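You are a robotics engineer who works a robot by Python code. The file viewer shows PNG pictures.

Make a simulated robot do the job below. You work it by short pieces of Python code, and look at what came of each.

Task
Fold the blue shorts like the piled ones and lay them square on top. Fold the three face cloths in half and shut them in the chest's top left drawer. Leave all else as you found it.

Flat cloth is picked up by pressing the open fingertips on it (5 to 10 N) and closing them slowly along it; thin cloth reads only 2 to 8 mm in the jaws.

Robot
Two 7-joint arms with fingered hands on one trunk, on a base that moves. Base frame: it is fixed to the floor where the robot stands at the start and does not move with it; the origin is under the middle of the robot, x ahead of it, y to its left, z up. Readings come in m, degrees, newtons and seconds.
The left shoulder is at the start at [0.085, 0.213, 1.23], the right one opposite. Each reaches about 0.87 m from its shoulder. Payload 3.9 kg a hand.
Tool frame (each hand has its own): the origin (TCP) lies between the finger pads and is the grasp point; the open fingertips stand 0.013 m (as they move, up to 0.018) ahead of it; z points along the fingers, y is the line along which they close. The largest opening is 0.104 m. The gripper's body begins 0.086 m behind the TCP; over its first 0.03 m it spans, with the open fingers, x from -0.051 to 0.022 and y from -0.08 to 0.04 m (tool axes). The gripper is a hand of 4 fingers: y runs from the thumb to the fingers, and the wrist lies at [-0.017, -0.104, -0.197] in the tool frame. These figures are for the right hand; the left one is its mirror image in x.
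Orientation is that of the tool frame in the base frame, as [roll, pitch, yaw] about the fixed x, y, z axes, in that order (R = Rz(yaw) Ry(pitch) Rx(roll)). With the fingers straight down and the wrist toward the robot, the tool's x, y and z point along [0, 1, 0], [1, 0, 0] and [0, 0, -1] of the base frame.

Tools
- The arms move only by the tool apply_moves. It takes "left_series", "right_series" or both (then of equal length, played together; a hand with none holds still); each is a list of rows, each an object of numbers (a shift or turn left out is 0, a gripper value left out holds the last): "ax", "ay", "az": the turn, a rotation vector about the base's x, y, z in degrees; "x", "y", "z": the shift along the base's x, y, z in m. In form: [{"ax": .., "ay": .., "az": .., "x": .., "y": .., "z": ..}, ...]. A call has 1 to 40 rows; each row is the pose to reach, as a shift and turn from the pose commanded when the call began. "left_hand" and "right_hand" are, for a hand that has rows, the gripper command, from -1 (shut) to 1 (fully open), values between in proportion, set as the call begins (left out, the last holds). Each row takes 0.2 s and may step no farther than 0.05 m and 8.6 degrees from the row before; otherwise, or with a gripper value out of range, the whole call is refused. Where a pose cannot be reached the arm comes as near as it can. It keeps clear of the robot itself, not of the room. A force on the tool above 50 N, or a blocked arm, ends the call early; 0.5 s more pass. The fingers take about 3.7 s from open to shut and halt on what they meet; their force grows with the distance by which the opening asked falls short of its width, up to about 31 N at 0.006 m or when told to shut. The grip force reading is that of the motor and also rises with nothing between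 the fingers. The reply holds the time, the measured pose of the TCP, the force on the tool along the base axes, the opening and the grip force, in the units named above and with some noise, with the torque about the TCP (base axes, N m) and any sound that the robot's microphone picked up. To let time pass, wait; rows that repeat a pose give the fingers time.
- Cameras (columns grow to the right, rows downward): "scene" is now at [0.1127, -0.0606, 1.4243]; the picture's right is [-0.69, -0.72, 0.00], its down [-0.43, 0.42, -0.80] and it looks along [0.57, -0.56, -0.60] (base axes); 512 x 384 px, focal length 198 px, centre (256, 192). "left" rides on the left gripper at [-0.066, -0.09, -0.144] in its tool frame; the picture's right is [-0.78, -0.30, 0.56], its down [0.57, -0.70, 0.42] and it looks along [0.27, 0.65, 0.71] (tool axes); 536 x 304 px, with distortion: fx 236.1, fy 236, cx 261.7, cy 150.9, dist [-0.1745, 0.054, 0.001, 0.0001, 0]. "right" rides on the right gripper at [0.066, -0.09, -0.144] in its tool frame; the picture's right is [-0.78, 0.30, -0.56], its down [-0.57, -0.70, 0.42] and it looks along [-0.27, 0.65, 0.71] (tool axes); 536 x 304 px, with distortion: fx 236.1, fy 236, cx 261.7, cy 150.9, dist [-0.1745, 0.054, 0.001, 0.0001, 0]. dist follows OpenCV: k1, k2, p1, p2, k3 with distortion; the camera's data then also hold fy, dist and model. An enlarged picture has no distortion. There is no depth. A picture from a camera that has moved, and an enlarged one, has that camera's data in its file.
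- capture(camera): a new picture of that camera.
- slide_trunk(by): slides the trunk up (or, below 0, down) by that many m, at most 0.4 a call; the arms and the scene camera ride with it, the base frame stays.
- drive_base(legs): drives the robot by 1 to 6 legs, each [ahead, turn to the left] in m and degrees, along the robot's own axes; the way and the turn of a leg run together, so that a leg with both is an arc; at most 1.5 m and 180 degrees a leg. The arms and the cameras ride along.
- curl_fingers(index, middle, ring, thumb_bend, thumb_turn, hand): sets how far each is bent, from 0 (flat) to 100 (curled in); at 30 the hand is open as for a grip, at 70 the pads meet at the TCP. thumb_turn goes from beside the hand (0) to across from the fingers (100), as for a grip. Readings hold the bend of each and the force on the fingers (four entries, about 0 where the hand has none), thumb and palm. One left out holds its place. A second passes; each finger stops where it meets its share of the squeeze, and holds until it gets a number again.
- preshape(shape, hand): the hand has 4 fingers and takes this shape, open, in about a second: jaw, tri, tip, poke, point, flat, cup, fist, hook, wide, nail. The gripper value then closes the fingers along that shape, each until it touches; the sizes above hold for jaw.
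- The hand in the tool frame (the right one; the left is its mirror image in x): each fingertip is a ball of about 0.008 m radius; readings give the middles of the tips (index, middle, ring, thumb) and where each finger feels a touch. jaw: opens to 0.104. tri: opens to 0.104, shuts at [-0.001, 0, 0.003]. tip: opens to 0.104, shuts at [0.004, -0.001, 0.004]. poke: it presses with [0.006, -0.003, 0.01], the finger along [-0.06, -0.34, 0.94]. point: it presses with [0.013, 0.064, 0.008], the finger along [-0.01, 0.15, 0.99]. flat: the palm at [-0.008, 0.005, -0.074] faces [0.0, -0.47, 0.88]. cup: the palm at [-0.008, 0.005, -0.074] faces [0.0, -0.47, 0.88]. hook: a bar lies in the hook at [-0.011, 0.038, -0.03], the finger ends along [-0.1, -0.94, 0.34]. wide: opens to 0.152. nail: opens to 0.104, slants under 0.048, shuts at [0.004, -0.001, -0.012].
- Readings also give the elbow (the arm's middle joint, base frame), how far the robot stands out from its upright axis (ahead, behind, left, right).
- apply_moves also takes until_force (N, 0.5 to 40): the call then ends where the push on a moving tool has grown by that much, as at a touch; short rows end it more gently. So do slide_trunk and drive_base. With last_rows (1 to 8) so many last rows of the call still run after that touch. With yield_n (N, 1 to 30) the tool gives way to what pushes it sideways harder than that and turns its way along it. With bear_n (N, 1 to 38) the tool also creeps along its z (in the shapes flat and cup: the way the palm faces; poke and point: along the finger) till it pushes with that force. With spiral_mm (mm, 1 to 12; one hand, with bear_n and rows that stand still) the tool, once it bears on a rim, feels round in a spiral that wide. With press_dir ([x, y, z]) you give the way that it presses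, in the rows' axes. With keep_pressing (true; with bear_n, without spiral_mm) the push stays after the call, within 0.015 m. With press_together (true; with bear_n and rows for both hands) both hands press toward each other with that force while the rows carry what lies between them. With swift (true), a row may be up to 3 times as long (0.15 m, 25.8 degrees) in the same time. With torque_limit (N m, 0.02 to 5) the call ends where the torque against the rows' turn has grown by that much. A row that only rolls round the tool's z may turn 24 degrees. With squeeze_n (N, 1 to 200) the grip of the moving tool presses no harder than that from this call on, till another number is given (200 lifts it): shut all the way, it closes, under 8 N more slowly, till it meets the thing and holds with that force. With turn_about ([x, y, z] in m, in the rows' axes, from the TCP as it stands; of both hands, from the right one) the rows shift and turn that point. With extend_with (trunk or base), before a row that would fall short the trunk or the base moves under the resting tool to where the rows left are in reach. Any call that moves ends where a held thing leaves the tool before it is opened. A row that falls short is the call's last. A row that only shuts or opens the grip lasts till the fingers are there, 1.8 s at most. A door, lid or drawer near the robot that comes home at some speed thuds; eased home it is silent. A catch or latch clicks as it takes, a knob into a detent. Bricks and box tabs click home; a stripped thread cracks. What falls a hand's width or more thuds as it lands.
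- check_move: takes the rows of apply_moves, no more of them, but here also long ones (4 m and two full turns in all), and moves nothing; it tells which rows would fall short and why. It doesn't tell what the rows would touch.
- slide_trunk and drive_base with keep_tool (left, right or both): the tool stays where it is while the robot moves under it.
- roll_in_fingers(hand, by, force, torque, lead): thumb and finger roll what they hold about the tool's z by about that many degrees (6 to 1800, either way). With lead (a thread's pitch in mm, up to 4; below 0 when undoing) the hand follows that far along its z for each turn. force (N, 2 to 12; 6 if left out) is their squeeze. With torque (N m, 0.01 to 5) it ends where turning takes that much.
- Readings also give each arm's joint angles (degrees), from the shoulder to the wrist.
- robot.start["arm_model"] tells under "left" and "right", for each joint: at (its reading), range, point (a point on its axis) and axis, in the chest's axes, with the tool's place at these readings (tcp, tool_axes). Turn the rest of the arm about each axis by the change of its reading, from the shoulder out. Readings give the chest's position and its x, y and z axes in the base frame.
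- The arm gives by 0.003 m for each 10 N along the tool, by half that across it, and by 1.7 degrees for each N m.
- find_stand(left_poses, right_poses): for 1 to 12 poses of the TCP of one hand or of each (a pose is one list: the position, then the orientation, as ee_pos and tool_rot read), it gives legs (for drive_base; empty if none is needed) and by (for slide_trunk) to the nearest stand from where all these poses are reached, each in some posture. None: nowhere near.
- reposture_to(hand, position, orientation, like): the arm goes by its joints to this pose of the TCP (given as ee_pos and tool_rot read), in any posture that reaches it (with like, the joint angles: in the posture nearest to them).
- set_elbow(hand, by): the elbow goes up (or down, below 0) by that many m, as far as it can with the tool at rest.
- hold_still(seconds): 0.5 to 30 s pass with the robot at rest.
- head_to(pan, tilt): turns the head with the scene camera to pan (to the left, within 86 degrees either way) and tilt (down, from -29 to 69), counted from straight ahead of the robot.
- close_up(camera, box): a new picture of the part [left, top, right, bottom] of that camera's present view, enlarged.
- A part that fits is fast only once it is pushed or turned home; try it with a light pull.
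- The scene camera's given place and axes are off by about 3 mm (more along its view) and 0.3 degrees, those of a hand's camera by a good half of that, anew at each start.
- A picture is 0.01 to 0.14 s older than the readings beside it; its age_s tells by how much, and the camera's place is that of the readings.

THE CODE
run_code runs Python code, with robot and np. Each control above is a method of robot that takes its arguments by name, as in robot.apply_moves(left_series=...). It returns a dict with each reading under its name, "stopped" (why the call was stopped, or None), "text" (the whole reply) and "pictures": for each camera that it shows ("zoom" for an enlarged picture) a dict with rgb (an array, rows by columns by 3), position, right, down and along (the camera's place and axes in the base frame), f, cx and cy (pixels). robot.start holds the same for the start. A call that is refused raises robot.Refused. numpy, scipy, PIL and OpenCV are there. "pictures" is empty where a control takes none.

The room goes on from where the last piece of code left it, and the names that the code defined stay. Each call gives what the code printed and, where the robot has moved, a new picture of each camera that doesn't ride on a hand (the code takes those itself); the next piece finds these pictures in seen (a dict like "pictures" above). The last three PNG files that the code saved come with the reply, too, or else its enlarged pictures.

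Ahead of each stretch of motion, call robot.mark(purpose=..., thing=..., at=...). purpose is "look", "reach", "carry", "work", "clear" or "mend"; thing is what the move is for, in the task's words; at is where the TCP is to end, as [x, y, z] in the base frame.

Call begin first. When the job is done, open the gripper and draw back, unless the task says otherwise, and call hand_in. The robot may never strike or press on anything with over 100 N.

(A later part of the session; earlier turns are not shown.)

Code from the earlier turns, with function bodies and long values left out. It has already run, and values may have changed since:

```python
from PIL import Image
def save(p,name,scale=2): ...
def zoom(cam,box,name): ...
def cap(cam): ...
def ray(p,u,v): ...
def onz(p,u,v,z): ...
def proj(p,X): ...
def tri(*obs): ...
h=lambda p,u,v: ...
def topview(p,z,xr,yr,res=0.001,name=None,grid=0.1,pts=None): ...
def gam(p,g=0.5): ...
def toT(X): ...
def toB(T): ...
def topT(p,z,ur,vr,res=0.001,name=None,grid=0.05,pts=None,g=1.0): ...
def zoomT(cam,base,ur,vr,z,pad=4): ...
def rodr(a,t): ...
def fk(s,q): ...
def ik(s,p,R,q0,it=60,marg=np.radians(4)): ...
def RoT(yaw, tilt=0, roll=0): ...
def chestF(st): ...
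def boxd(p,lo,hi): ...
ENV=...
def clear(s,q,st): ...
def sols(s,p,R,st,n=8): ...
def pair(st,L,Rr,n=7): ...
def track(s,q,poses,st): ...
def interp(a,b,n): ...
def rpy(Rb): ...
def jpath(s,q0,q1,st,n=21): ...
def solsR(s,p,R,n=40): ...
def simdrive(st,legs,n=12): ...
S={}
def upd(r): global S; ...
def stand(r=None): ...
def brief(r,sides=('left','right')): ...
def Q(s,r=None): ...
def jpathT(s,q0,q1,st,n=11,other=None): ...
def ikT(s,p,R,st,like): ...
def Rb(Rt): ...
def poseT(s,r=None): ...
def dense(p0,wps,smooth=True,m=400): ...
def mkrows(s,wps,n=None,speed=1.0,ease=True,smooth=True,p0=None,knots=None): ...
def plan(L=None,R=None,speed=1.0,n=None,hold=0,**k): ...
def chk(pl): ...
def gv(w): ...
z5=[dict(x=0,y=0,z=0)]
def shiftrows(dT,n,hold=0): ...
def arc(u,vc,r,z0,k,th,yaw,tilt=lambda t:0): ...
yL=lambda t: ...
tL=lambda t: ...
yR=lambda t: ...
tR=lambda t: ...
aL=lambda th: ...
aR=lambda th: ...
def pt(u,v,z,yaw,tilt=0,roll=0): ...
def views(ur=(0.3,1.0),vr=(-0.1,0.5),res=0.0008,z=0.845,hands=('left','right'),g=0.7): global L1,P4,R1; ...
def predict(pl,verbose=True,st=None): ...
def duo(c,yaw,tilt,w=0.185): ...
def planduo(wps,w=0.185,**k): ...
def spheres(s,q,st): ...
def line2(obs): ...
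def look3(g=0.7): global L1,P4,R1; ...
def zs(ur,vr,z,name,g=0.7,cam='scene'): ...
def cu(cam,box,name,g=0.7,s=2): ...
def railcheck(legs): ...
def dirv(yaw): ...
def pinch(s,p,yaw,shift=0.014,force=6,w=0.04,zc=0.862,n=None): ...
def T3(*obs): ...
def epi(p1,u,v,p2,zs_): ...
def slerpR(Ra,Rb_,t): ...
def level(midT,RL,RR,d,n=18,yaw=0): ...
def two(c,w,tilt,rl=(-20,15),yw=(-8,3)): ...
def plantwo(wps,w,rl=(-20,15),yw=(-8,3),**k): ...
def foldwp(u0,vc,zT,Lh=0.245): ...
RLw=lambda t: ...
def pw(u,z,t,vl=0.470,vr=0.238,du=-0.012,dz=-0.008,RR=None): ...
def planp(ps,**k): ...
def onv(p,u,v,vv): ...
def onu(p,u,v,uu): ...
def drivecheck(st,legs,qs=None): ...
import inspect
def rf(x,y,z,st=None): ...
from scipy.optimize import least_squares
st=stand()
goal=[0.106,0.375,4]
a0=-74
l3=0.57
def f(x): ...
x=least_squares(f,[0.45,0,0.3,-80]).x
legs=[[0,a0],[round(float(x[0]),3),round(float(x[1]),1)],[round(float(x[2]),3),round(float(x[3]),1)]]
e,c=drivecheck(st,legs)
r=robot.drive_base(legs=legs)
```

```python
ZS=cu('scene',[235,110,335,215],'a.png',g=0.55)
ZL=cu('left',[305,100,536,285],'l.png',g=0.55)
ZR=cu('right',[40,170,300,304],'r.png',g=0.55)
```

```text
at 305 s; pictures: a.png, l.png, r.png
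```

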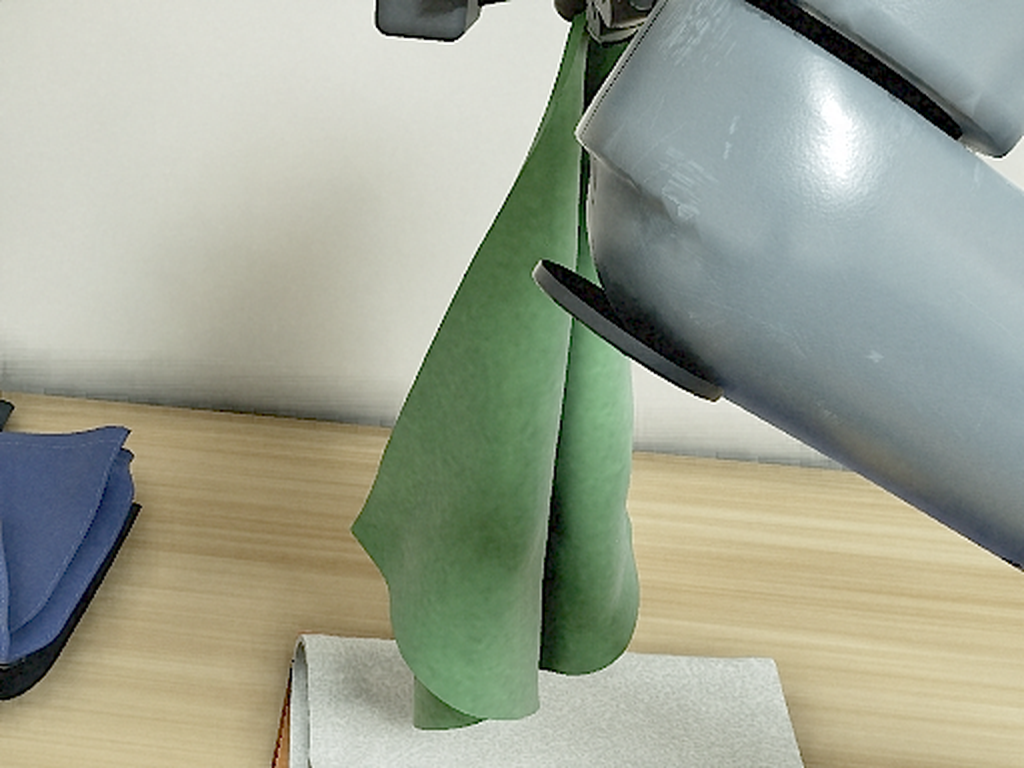

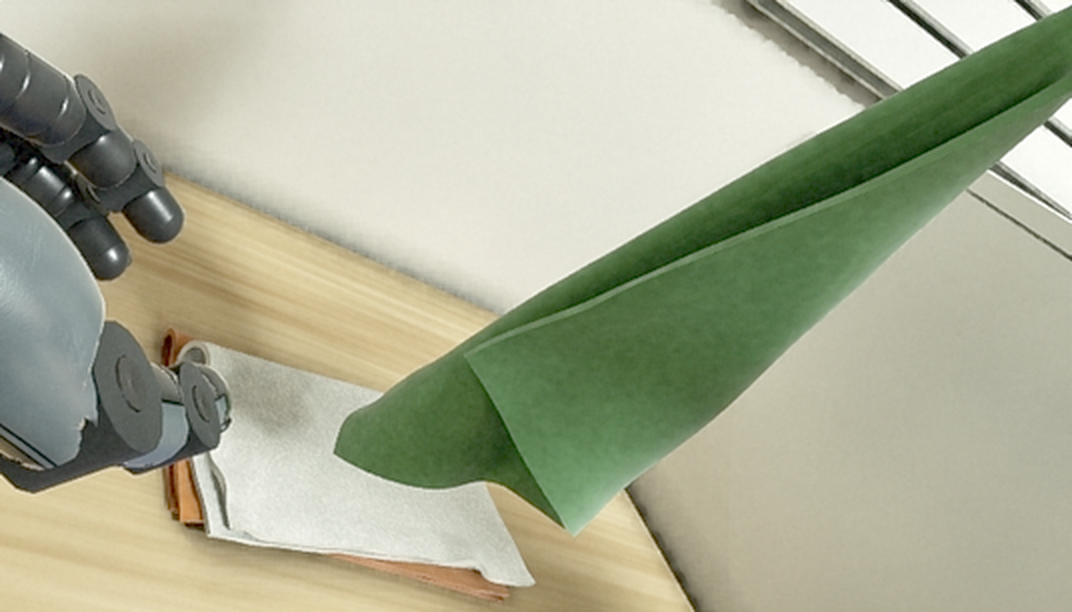

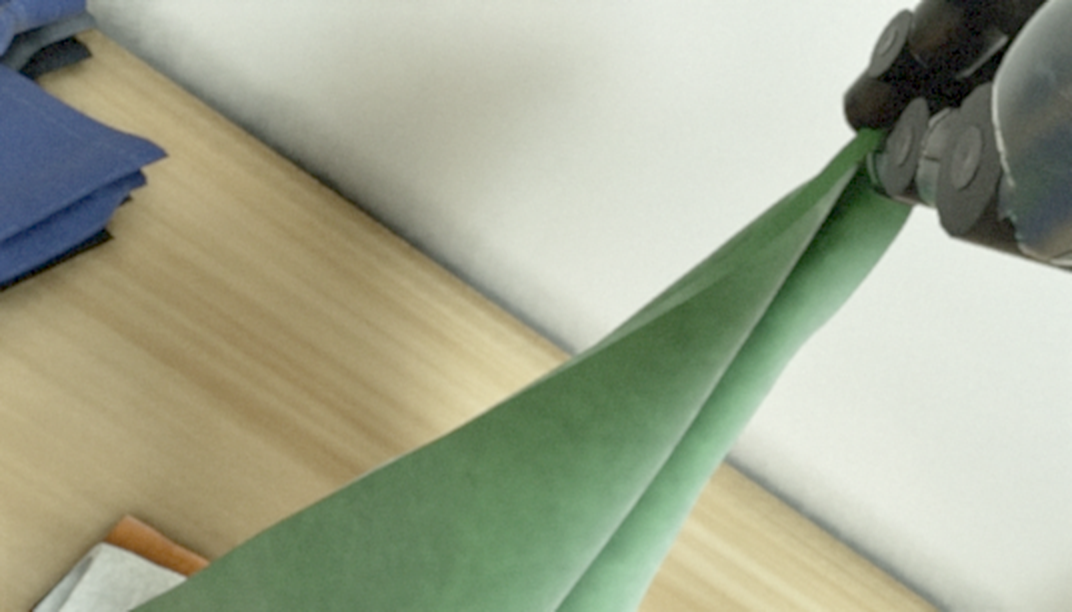

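```python
print(T3((ZS,353,528),(ZL,467,355)))
def curve_match(pa,ca,pb,cb):
    cb=np.array(cb,float);d=np.r_[0,np.cumsum(np.linalg.norm(np.diff(cb,axis=0),axis=1))];t=np.linspace(0,d[-1],150)
    B=np.c_[np.interp(t,d,cb[:,0]),np.interp(t,d,cb[:,1])]
    for a in ca:
        best=min(((T3((pa,*a),(pb,*b)),b) for b in B),key=lambda z:z[0][1][0]);print(a,np.round(best[1]),np.round(best[0][0],4),best[0][1])
print('upper edge');curve_match(ZS,[(370,490),(385,445),(420,365),(470,265),(530,160)],ZL,[(467,355),(540,320),(600,293),(700,248),(800,210),(880,175),(1000,115),(1070,80)])
print('lower edge');curve_match(ZS,[(368,552),(385,580),(392,620),(410,672),(450,708),(500,718)],ZL,[(467,355),(490,395),(515,440),(545,492),(572,535)])
print(T3((ZS,417,727),(ZL,335,452)))
```

```text
(array([0.7054, 0.4419, 1.0421]), [0.0081, 0.0081])
upper edge
(370, 490) [568. 308.] [0.694  0.434  1.0858] [0.0001, 0.0001]
(385, 445) [633. 278.] [0.6913 0.4285 1.1127] [0.0001, 0.0001]
(420, 365) [756. 227.] [0.6877 0.4164 1.1555] [0.0002, 0.0002]
(470, 265) [915. 158.] [0.6857 0.4012 1.202 ] [0.0, 0.0]
(530, 160) [1062.   84.] [0.6898 0.3846 1.2416] [0.0001, 0.0001]
lower edge
(368, 552) [467. 355.] [0.7073 0.4348 1.0339] [0.0028, 0.0028]
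(385, 580) [477. 372.] [0.7012 0.4261 1.0275] [0.0, 0.0]
(392, 620) [503. 418.] [0.6781 0.4202 1.0262] [0.0001, 0.0001]
(410, 672) [539. 481.] [0.652  0.4094 1.0226] [0.0, 0.0]
(450, 708) [564. 522.] [0.6419 0.3909 1.014 ] [0.0, 0.0]
(500, 718) [565. 524.] [0.651 0.369 1.001] [0.0001, 0.0001]
(array([0.7286, 0.4068, 0.8988]), [0.0016, 0.0016])
at 305 s; pictures: none, as the robot has not moved
```

```python
import time
ZS=cu('scene',[235,110,335,215],'a.png',g=0.55)
ZL=cu('left',[305,100,536,285],'l.png',g=0.55)
time.sleep(0.4)
ZS2=cu('scene',[235,110,335,215],'a2.png',g=0.55)
print(np.abs(ZS['rgb'].astype(int)-ZS2['rgb']).mean())
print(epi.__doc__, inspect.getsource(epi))
```

```text
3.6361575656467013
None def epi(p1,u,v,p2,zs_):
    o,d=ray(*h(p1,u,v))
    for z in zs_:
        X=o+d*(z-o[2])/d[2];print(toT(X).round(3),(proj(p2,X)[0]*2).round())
at 309 s; pictures: a.png, l.png, a2.png
```

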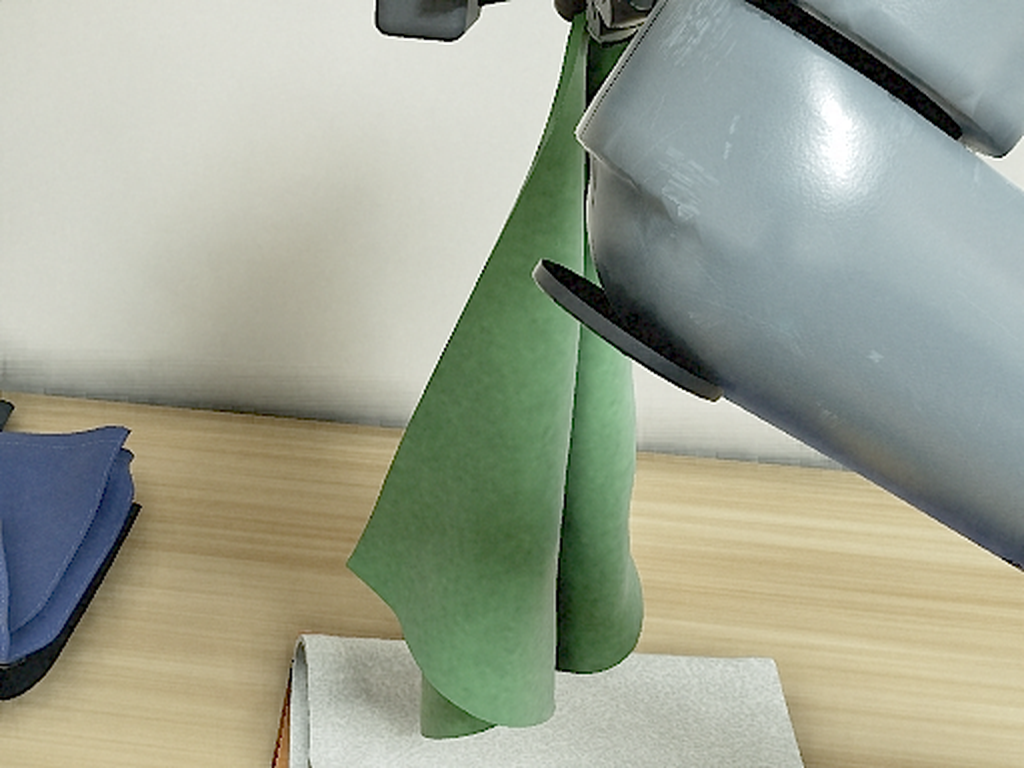

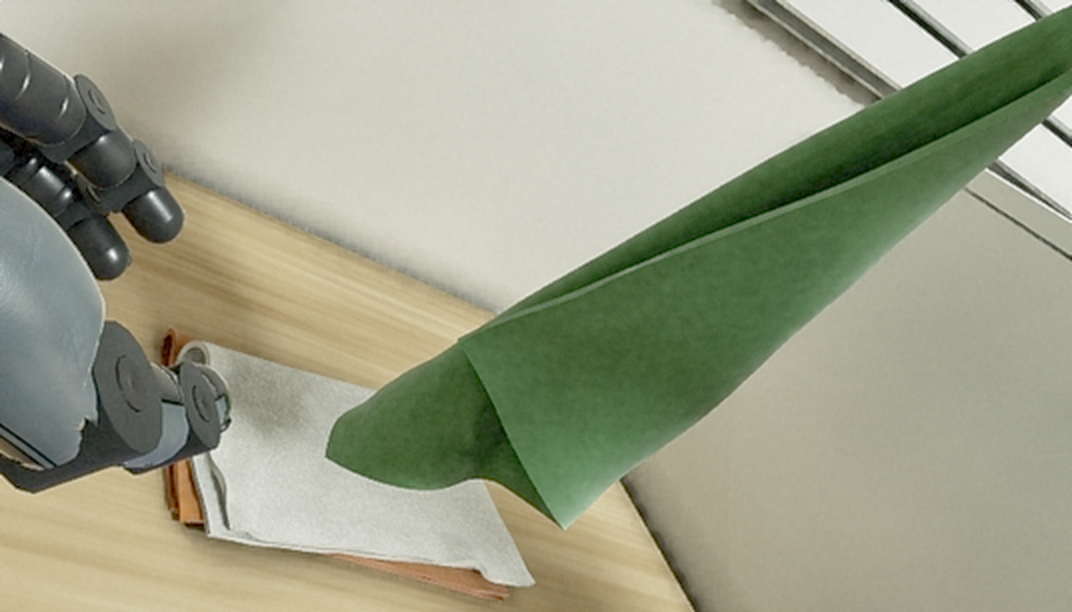

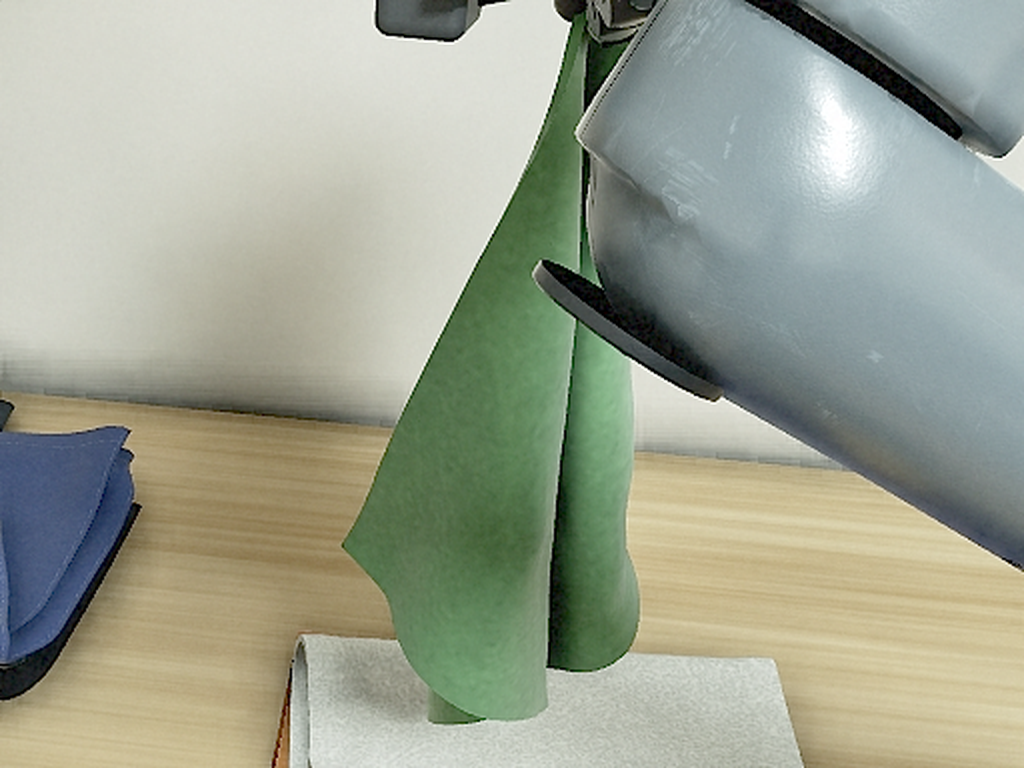

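```python
print(T3((ZS,347,546),(ZL,462,347)))
print('upper edge');curve_match(ZS2,[(360,510),(385,450),(420,370),(470,272),(530,160)],ZL,[(460,343),(540,310),(600,285),(700,248),(800,208),(880,172),(1000,113),(1070,78)])
print('lower edge');curve_match(ZS2,[(365,572),(385,597),(395,635),(412,675),(450,708)],ZL,[(462,347),(490,395),(512,440),(540,490),(566,530)])
```

```text
(array([0.7049, 0.4441, 1.0388]), [0.0025, 0.0025])
upper edge
(360, 510) [522. 317.] [0.7006 0.4385 1.0679] [0.0002, 0.0002]
(385, 450) [613. 280.] [0.6959 0.4287 1.1061] [0.0001, 0.0001]
(420, 370) [746. 229.] [0.6889 0.4164 1.1526] [0.0, 0.0]
(470, 272) [898. 163.] [0.6876 0.401  1.1979] [0.0001, 0.0001]
(530, 160) [1058.   84.] [0.6905 0.3846 1.2411] [0.0002, 0.0002]
lower edge
(365, 572) [471. 363.] [0.7    0.4351 1.0324] [0.0001, 0.0001]
(385, 597) [488. 392.] [0.69   0.4248 1.0279] [0.0, 0.0]
(395, 635) [510. 435.] [0.6711 0.4181 1.0243] [0.0001, 0.0001]
(412, 675) [536. 484.] [0.6523 0.4085 1.0204] [0.0, 0.0]
(450, 708) [560. 521.] [0.6432 0.3909 1.0125] [0.0, 0.0]
at 309 s; pictures: none, as the robot has not moved
```

```python
C=np.array([0.705,0.444,1.039]);e1=np.array([-0.13,-0.22,0.97]);e2=np.array([-0.62,-0.69,-0.37])
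G=C+0.019*e1+0.019*e2;print(G)
for yw in (-43,-33,-22):
    Rl=RoT(yw,0,-80);pre=G-Rl[:,2]*0.075
    pl=plan(L=[(pre+[-0.02,0.05,0.01],RoT(yw+15,0,-75)),(pre,Rl),(G,Rl)]);print(yw,pre.round(3));predict(pl);chk(pl)
print({k:v['range'] for k,v in enumerate(robot.start['arm_model']['left']['joints'])} if 'joints' in robot.start['arm_model']['left'] else robot.start['arm_model']['left'].keys())
```

```text
[0.6907 0.4267 1.0504]
-43 [0.741 0.481 1.063]
left end q [  89.    0.  143.   32.  -46. -106.  -33.] elb [0.46 0.57 1.24] err 0.018 {'chest': 0.475, 'back': 0.23, 'left': 0.167, 'table': 0.143, 'rear': 0.738, 'rwall': 1.518, 'rwall2': 1.29, 'towels': 1.39, 'fuse': 0.2, 'rail': 0.226, 'body': 0.104}
12 rows: left hand would fall short: row 9, 10 (row 9: the arm is stretched; short by 0.006 m and 2.0 degrees; another posture of the arm reaches the last pose; with extend_with the robot looks for a place from which the rows are in reach)
-33 [0.731 0.489 1.063]
left end q [ 36.  12.  -2.  72.  94. -84.  11.] elb [0.36 0.66 1.06] err 0.0 {'chest': 0.482, 'back': 0.253, 'left': 0.175, 'table': 0.139, 'rear': 0.74, 'rwall': 1.518, 'rwall2': 1.297, 'towels': 1.39, 'fuse': 0.205, 'rail': 0.227, 'body': 0.103}
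10 rows: every row is in reach
-22 [0.718 0.495 1.063]
left end q [ 27.  11.  -2.  86.  88. -74.  19.] elb [0.32 0.66 1.03] err 0.0 {'chest': 0.489, 'back': 0.272, 'left': 0.182, 'table': 0.13, 'rear': 0.741, 'rwall': 1.518, 'rwall2': 1.304, 'towels': 1.39, 'fuse': 0.209, 'rail': 0.23, 'body': 0.084}
9 rows: every row is in reach
dict_keys(['at', 'range', 'point', 'axis', 'slides', 'tcp', 'tool_axes'])
at 309 s; pictures: scene
```

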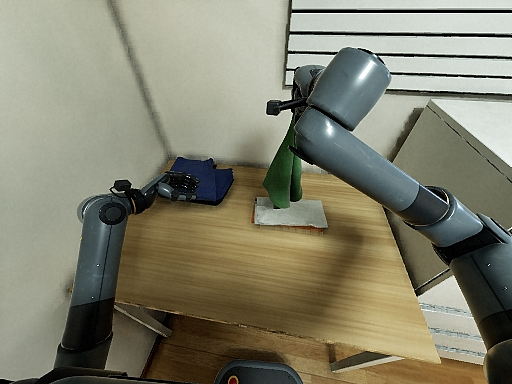

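```python
Rl=RoT(-33,0,-80);pre=G-Rl[:,2]*0.06
robot.mark(purpose='reach',thing='green face cloth, second corner',at=[float(x) for x in toB(G)])
pl=plan(L=[(pre+[-0.02,0.055,0.012],RoT(-18,0,-75)),(pre,Rl)])
if chk(pl):
    upd(robot.apply_moves(**pl,left_hand=gv(0.03)));brief(S,('left',))
ZS=cu('scene',[235,140,315,215],'a.png',g=0.55)
ZL=cu('left',[230,100,460,285],'l.png',g=0.55)
```

```text
8 rows: every row is in reach
t 311.3 stopped None stand [0.104 0.374 4.85  0.07 ]
left T [0.7228 0.4758 1.0613] rot [178.9, 80.0, 41.4] F [0.4, 0.0, -0.4] open 0.0272 grip 0.0 q [45.4, 15.5, 2.3, 56.6, 96.6, -89.6, 5.7] elb [0.39 0.67 1.1 ]
["left joints allow a turn about the tool's z of: [20.0, -90.0]"]
at 312 s; pictures: scene, a.png, l.png
```

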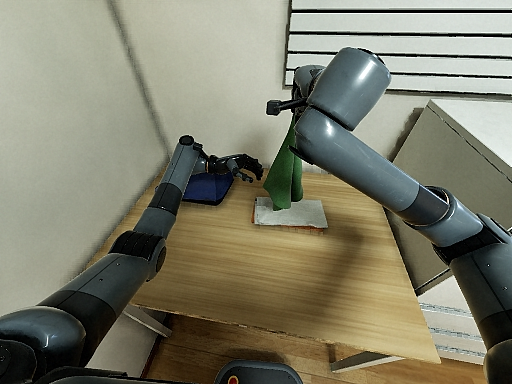

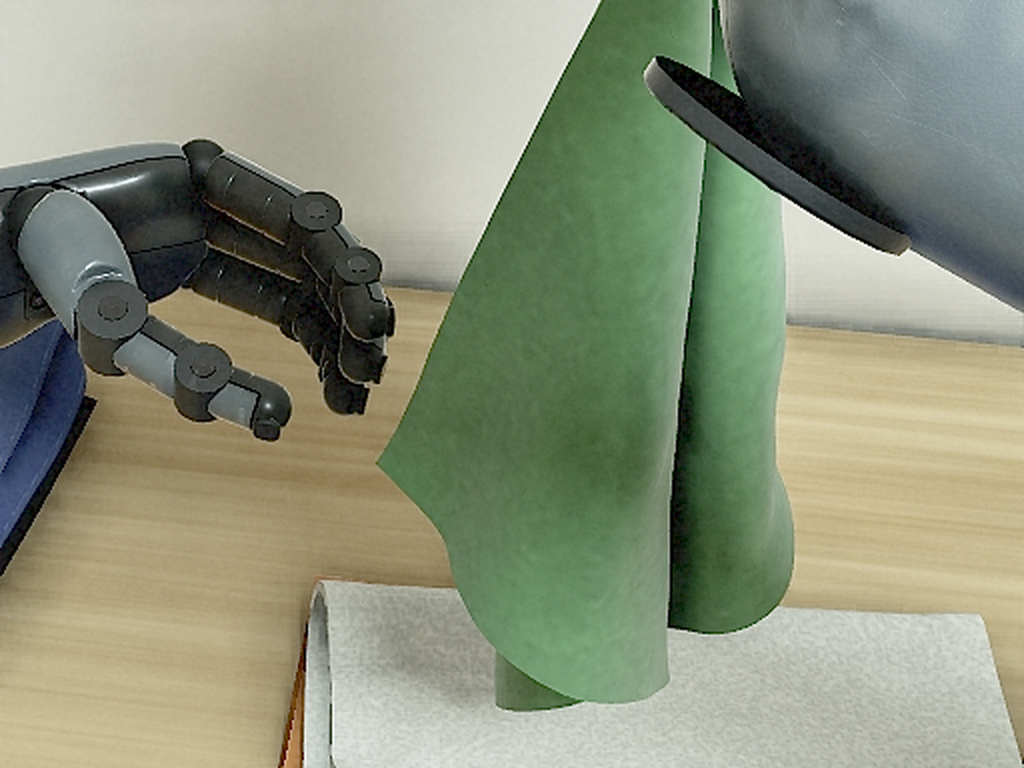

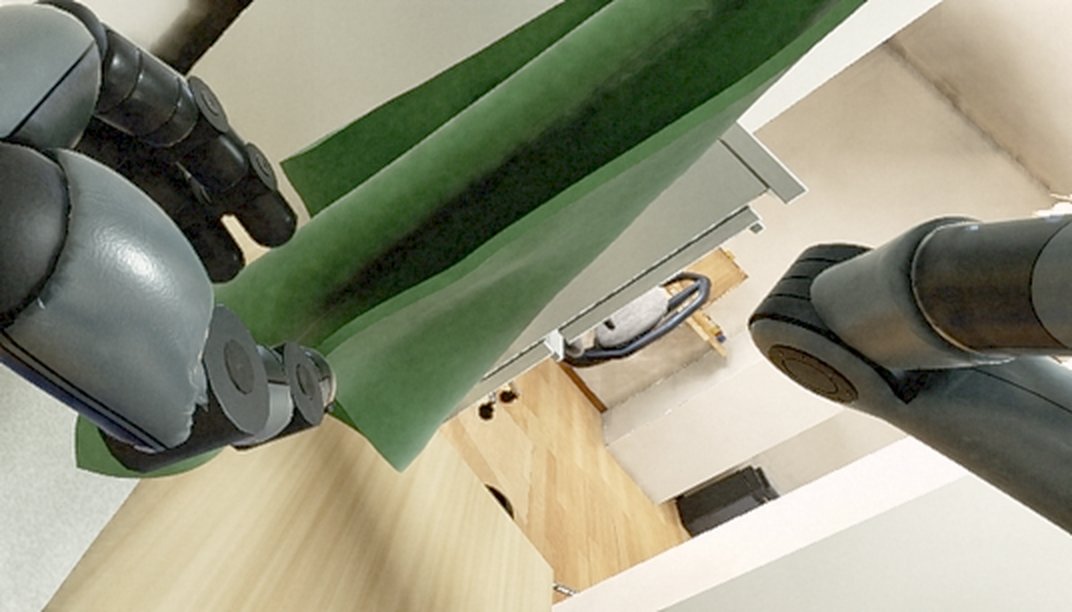

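```python
print('upper edge');curve_match(ZS,[(377,463),(395,425),(420,380),(450,300),(490,215),(545,100)],ZL,[(280,378),(320,348),(400,298),(500,237),(600,172),(700,110),(800,42)])
print('thumb',T3((ZS,268,408),(ZL,305,378)),'index',T3((ZS,366,315),(ZL,268,218)))
p,R=poseT('left')
for a in S['left_fingertips']:
    X=p+R@np.array(a);print(np.round(X,4),proj(ZS,toB(X))*2,proj(ZL,toB(X))*2)
```

```text
upper edge
(377, 463) [297. 366.] [0.704  0.4464 1.0399] [0.0002, 0.0002]
(395, 425) [348. 330.] [0.7025 0.4409 1.0583] [0.0001, 0.0001]
(420, 380) [415. 289.] [0.6995 0.4334 1.0807] [0.0001, 0.0001]
(450, 300) [518. 225.] [0.6957 0.4256 1.1149] [0.0002, 0.0002]
(490, 215) [626. 156.] [0.692  0.4157 1.1489] [0.0, 0.0]
(545, 100) [762.  68.] [0.6879 0.4035 1.1896] [0.0001, 0.0001]
thumb (array([0.703 , 0.481 , 1.0597]), [0.0001, 0.0001]) index (array([0.7426, 0.4559, 1.0682]), [0.0002, 0.0002])
[0.738  0.4586 1.0693] [[354.7524 320.2838]] [[276.803  228.7211]]
[0.7406 0.4615 1.0496] [[346.6349 361.322 ]] [[221.818 264.419]]
[0.745  0.4672 1.0313] [[331.169  392.9352]] [[164.0328 293.5737]]
[0.7012 0.4859 1.061 ] [[251.2139 406.0144]] [[305.9333 388.8687]]
at 312 s; pictures: none, as the robot has not moved
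```

```python
G=np.array([0.6885,0.4330,1.0535])
pl=plan(L=[(G,Rl)],n=4)
if chk(pl):
    upd(robot.apply_moves(**pl))
    upd(robot.apply_moves(left_series=z5,left_hand=-1));brief(S,('left',))
ZS=cu('scene',[235,140,315,215],'a.png',g=0.55)
ZL=cu('left',[230,100,460,285],'l.png',g=0.55)
```

```text
4 rows: every row is in reach
t 316.0 stopped None stand [0.104 0.374 4.857 0.07 ]
left T [0.689  0.4336 1.0533] rot [-178.3, 80.1, 44.4] F [0.3, -0.2, -0.2] open 0.0 grip 31.4 q [35.8, 12.0, -0.8, 72.8, 94.1, -85.2, 12.3] elb [0.35 0.66 1.06]
["left joints allow a turn about the tool's z of: [40.0, -110.0]"]
at 317 s; pictures: scene, a.png, l.png
```

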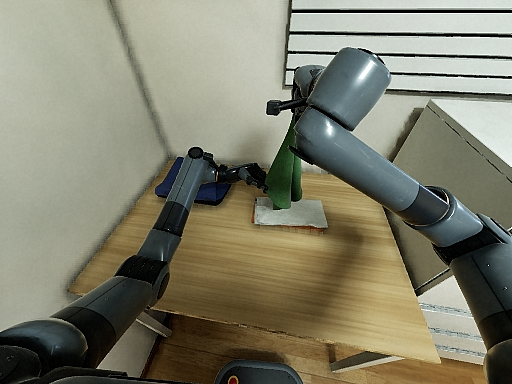

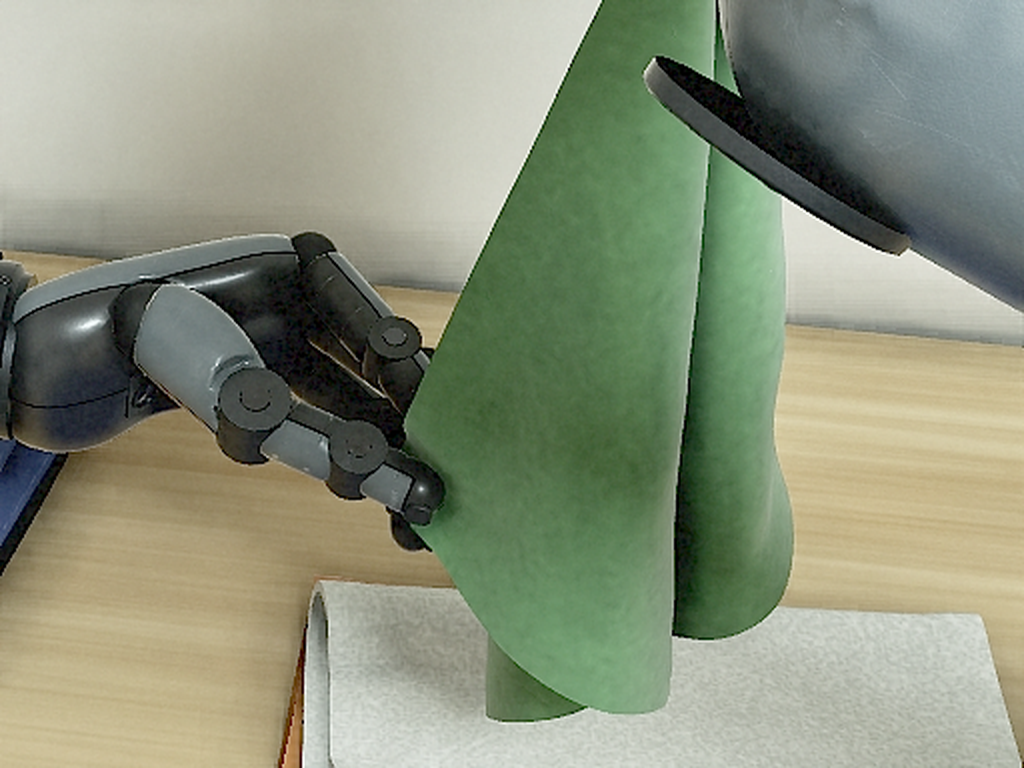

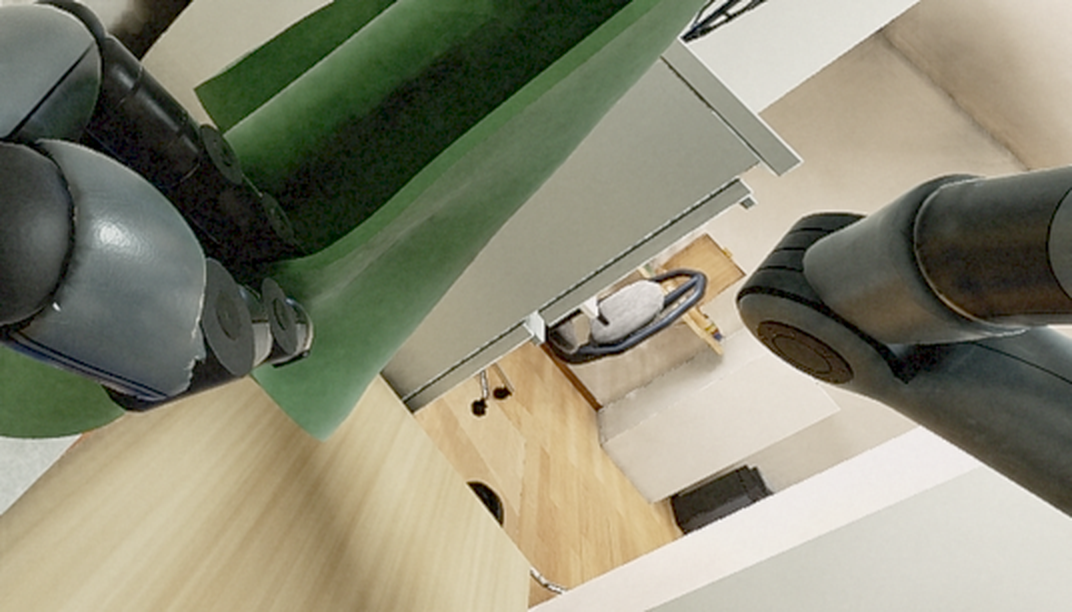

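```python
pl=level([0.70,0.35,1.175],RoT(-8,18,-22),RoT(5,18,18),0.24,n=16)
predict(pl)
robot.mark(purpose='work',thing='green face cloth, spread',at=[float(x) for x in toB([0.70,0.47,1.175])])
if chk(pl):
    upd(robot.apply_moves(**pl));brief(S)
look3()
```

```text
left end q [ 35.  27. -20. 121.  34. -78.  42.] elb [0.34 0.72 1.07] err 0.0 {'chest': 0.494, 'back': 0.293, 'left': 0.224, 'table': 0.147, 'rear': 0.826, 'rwall': 1.521, 'rwall2': 1.309, 'towels': 1.398, 'fuse': 0.206, 'rail': 0.285, 'body': 0.112}
right end q [ 22.  47.  -8. 131.  39. -77.  47.] elb [ 0.34 -0.03  1.09] err 0.0 {'chest': 0.052, 'back': 0.316, 'left': 0.58, 'table': 0.194, 'rear': 0.857, 'rwall': 1.02, 'rwall2': 0.796, 'towels': 1.195, 'fuse': 0.523, 'rail': 0.717, 'body': 0.177}
16 rows: every row is in reach
t 321.1 stopped None stand [0.104 0.374 4.851 0.07 ]
left T [0.6996 0.4705 1.175 ] rot [160.6, 20.8, 60.1] F [0.5, -0.6, -0.1] open 0.0 grip 30.9 q [34.6, 26.9, -19.5, 121.0, 34.0, -77.5, 41.0] elb [0.34 0.72 1.07]
right T [0.6995 0.23   1.1752] rot [160.9, -17.0, 86.2] F [0.6, 0.1, 0.5] open 0.0 grip 31.0 q [21.6, 46.0, -7.7, 131.2, 37.8, -76.9, 47.3] elb [ 0.34 -0.03  1.09]
["left joints allow a turn about the tool's z of: [210.0, -60.0]", "right joints allow a turn about the tool's z of: [110.0, -220.0]"]
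at 322 s; pictures: scene, l.png, r.png, a.png
```

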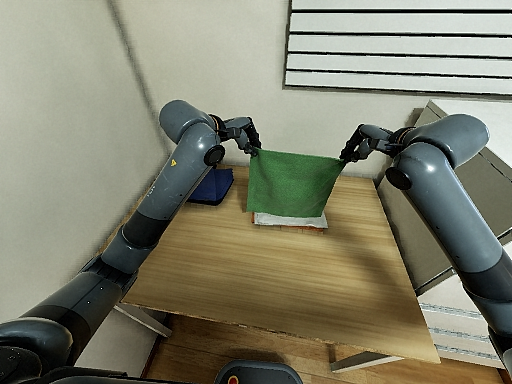

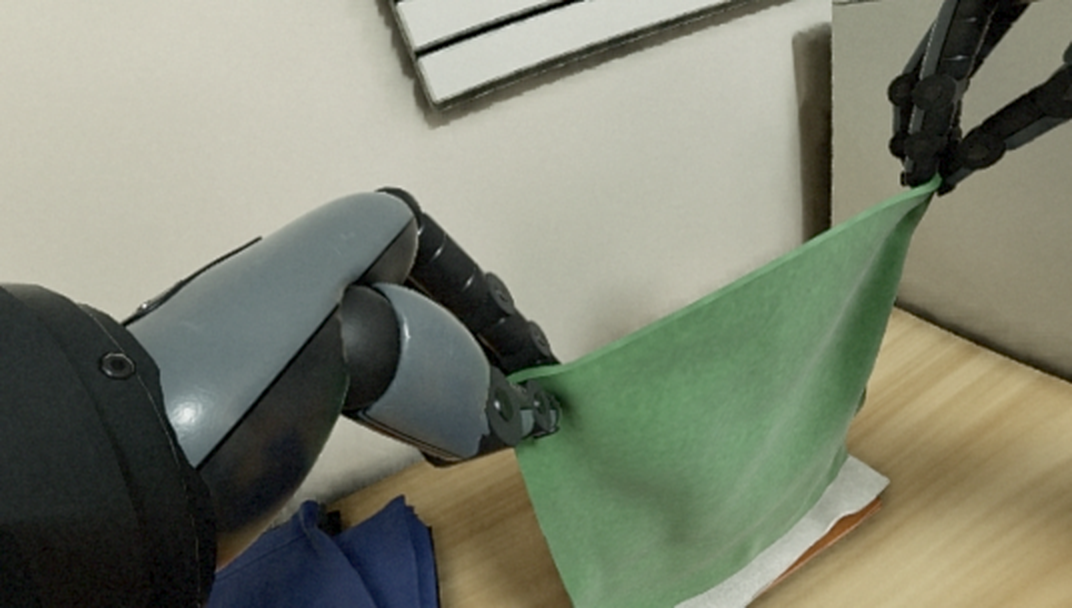

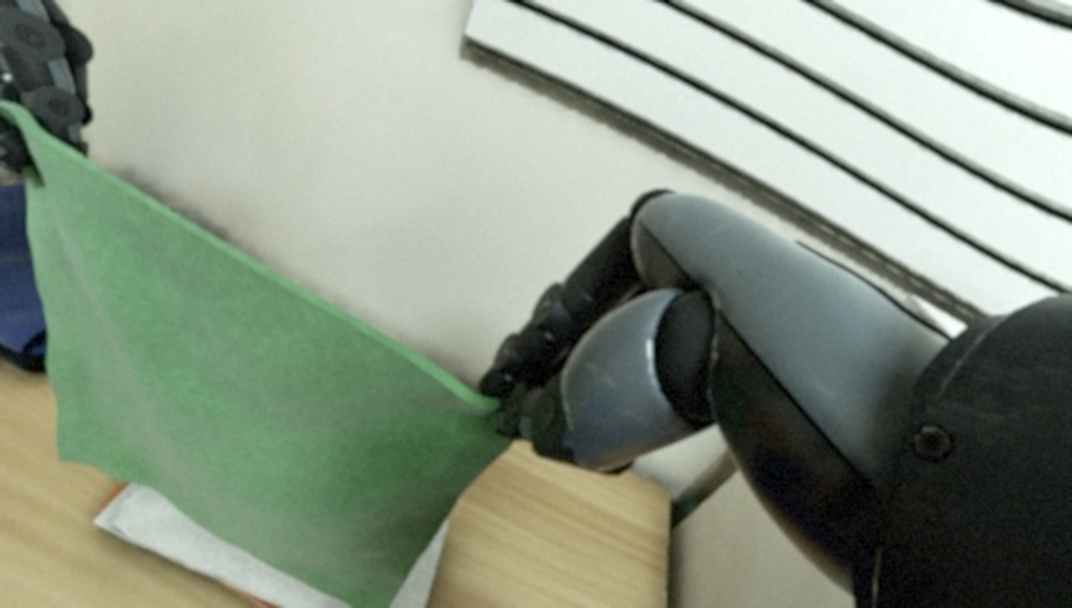

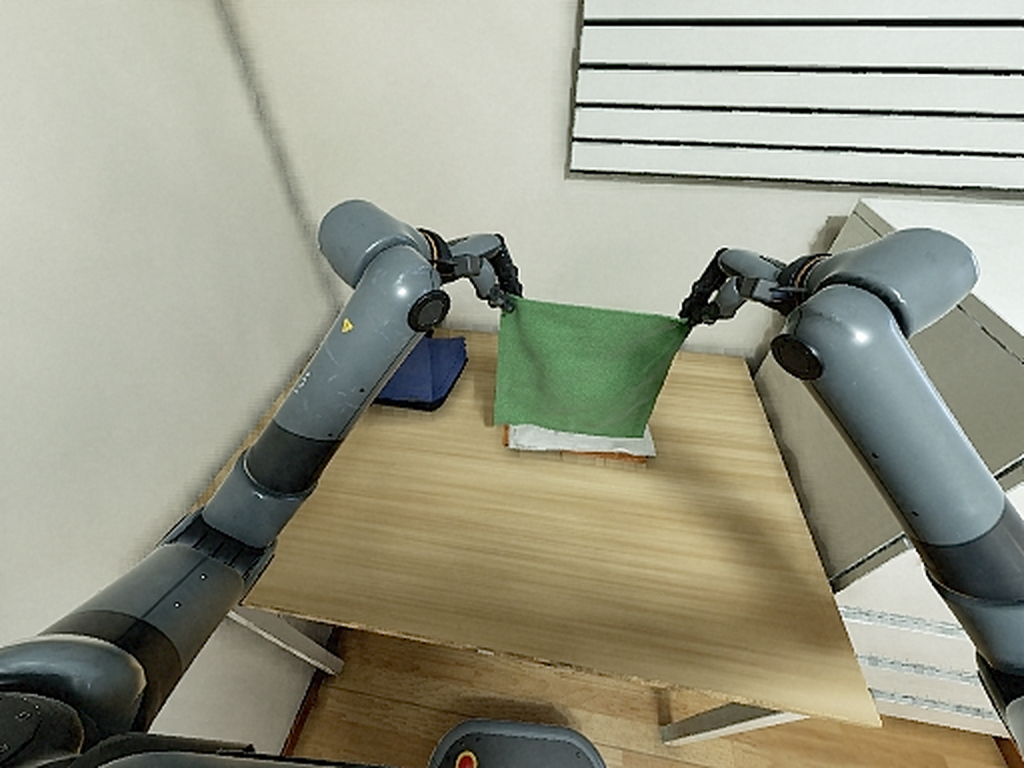

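```python
ZS=cu('scene',[235,135,360,235],'a.png',g=0.6)
ZR=cu('right',[0,40,300,304],'r.png',g=0.6)
ZL=cu('left',[240,70,500,304],'l.png',g=0.6)
```

```text
at 324 s; pictures: a.png, r.png, l.png
```

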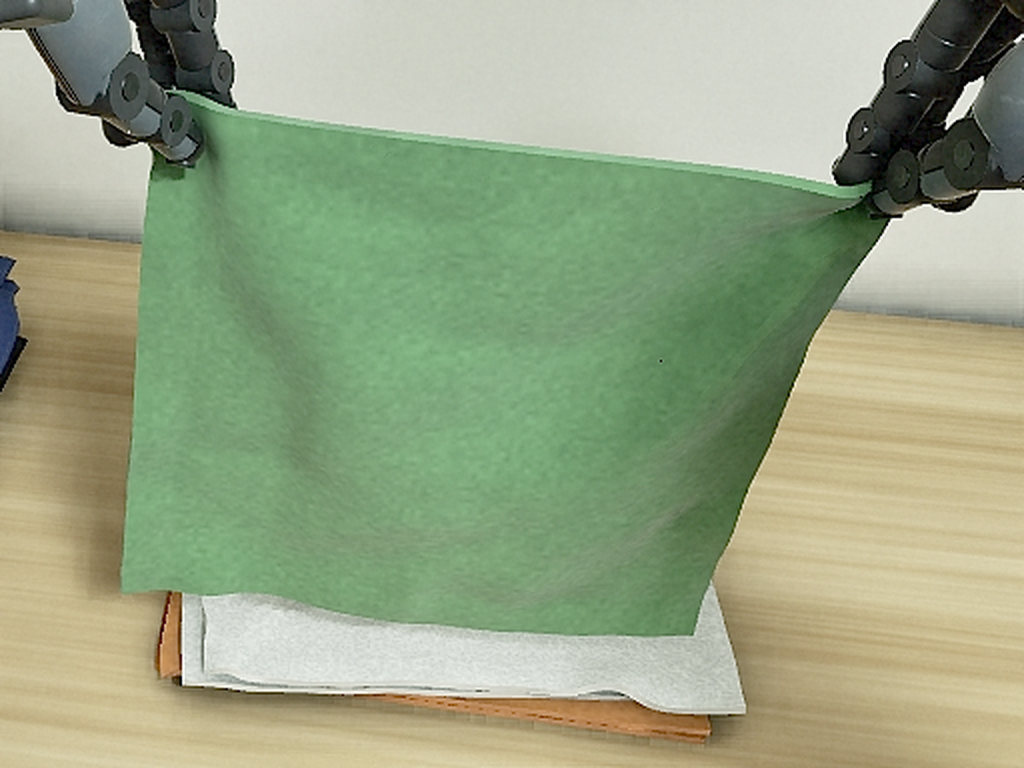

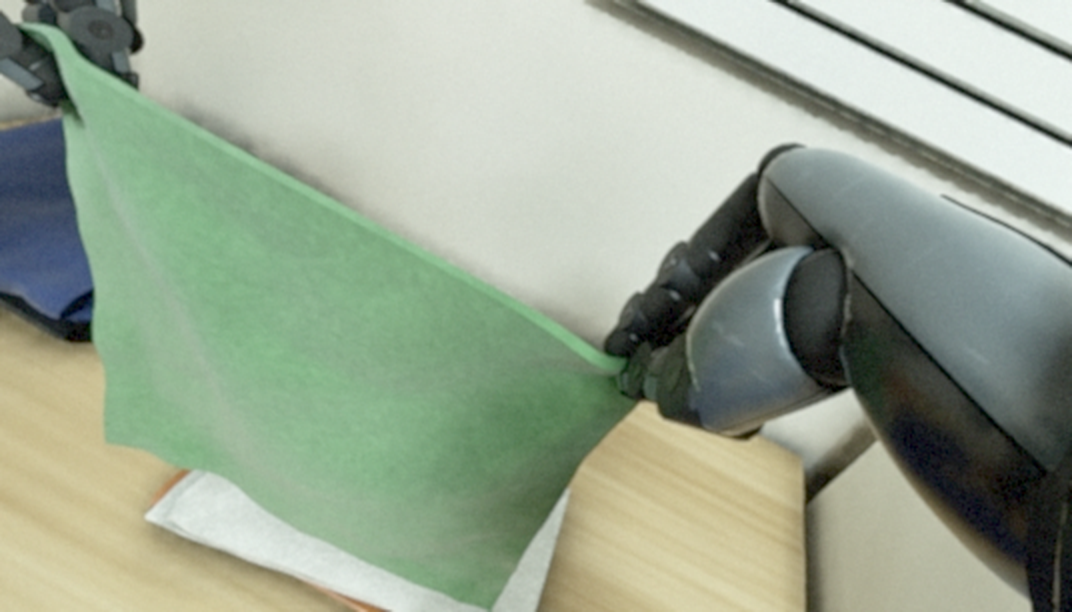

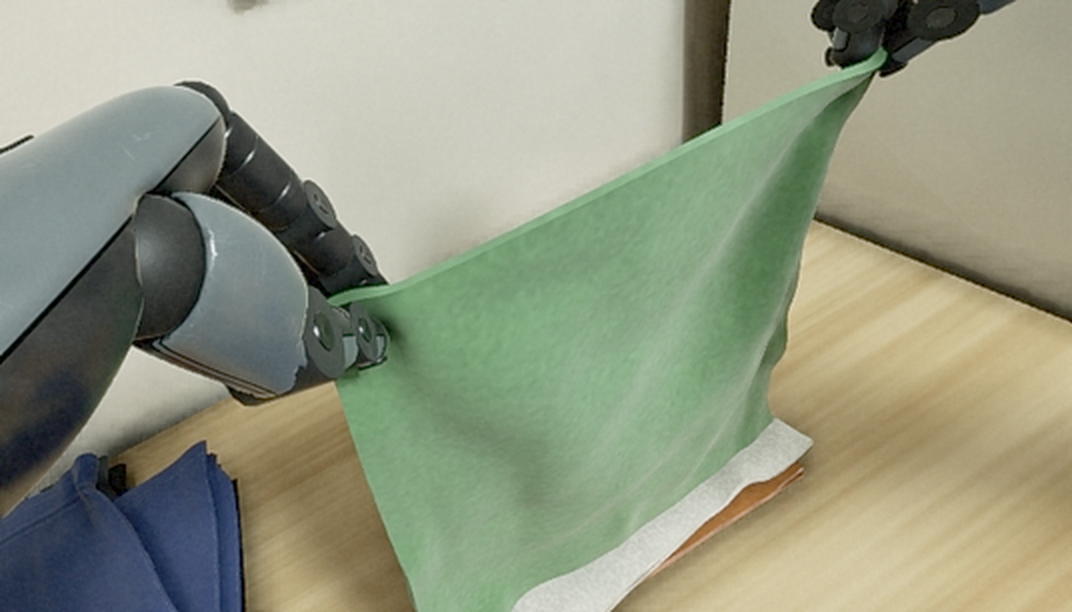

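```python
print('green BL',T3((ZS,122,591),(ZR,106,441)))
print('green BR',T3((ZS,694,635),(ZL,776,418)))
print('white NL',T3((ZS,183,684),(ZR,146,517)))
print('white NR',T3((ZS,745,713),(ZL,813,442)))
print('orange NR',T3((ZS,710,738),(ZL,803,470)))
print('orange NL',toT(onz(*h(ZS,160,677),0.846)))
for x,y in ((260,595),(400,620),(550,634)):print(toT(onz(*h(ZS,x,y),0.915)).round(3))
```

```text
green BL (array([0.6756, 0.4953, 0.9318]), [0.0022, 0.0022])
green BR (array([0.7174, 0.2232, 0.8965]), [0.0001, 0.0001])
white NL (array([0.6673, 0.4661, 0.8776]), [0.0031, 0.0031])
white NR (array([0.711 , 0.1884, 0.8474]), [0.0011, 0.0011])
orange NR (array([0.706 , 0.2019, 0.8295]), [0.0013, 0.0013])
orange NL [0.6892 0.4801 0.846 ]
[0.694 0.431 0.915]
[0.69  0.364 0.915]
[0.692 0.295 0.915]
at 324 s; pictures: none, as the robot has not moved
```

```python
def gp(u,z,tilt,vc=0.334,w=0.24,du=-0.006,dz=0.006):
    L,R=two([u,vc,z],w,tilt,rl=(-22,18),yw=(-8,5))
    return (L[0]+[0,0,-dz/2],L[1]),(R[0]+[du,0,dz/2],R[1])
ps=[gp(0.678,1.140,18),gp(0.705,1.098,15),gp(0.76,1.052,12),gp(0.81,1.010,10),gp(0.848,0.980,10)]
pl=planp(ps,n=15)
predict(pl)
robot.mark(purpose='work',thing='green face cloth, fold in half',at=[float(x) for x in toB([0.71,0.454,0.885])])
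if chk(pl):
    upd(robot.apply_moves(**pl));brief(S)
ZS=zs((0.63,0.90),(0.14,0.54),0.88,'a.png',g=0.6)
L1=cap('left');R1=cap('right')
for p,n in ((L1,'l.png'),(R1,'r.png')):Image.fromarray(gam(p,0.6)).resize((1072,608),Image.LANCZOS).save(n)
```

```text
left end q [ 46.  16. -30.  69.  39. -49.  26.] elb [0.39 0.66 1.1 ] err 0.0 {'chest': 0.506, 'back': 0.16, 'left': 0.225, 'table': 0.151, 'rear': 0.826, 'rwall': 1.521, 'rwall2': 1.321, 'towels': 1.398, 'fuse': 0.208, 'rail': 0.28, 'body': 0.131}
right end q [ 31.  36. -21.  87.  39. -53.  31.] elb [0.38 0.03 1.08] err 0.0 {'chest': 0.095, 'back': 0.168, 'left': 0.752, 'table': 0.173, 'rear': 0.854, 'rwall': 0.989, 'rwall2': 0.792, 'towels': 1.192, 'fuse': 0.68, 'rail': 0.727, 'body': 0.169}
15 rows: every row is in reach
t 327.8 stopped None stand [0.104 0.374 4.857 0.07 ]
left T [0.8492 0.4542 0.9764] rot [169.4, 21.8, 64.0] F [-0.2, -1.2, 0.3] open 0.0 grip 30.9 q [46.4, 15.9, -29.5, 68.0, 38.3, -49.3, 26.1] elb [0.39 0.65 1.1 ]
right T [0.8421 0.2145 0.9829] rot [169.6, -17.8, 84.0] F [0.9, 0.5, 0.4] open 0.0 grip 31.3 q [31.4, 35.3, -21.0, 86.3, 39.0, -53.6, 30.1] elb [0.38 0.03 1.08]
["left joints allow a turn about the tool's z of: [50.0, -80.0]", "right joints allow a turn about the tool's z of: [120.0, -80.0]"]
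at 328 s; pictures: scene, a.png, l.png, r.png
```

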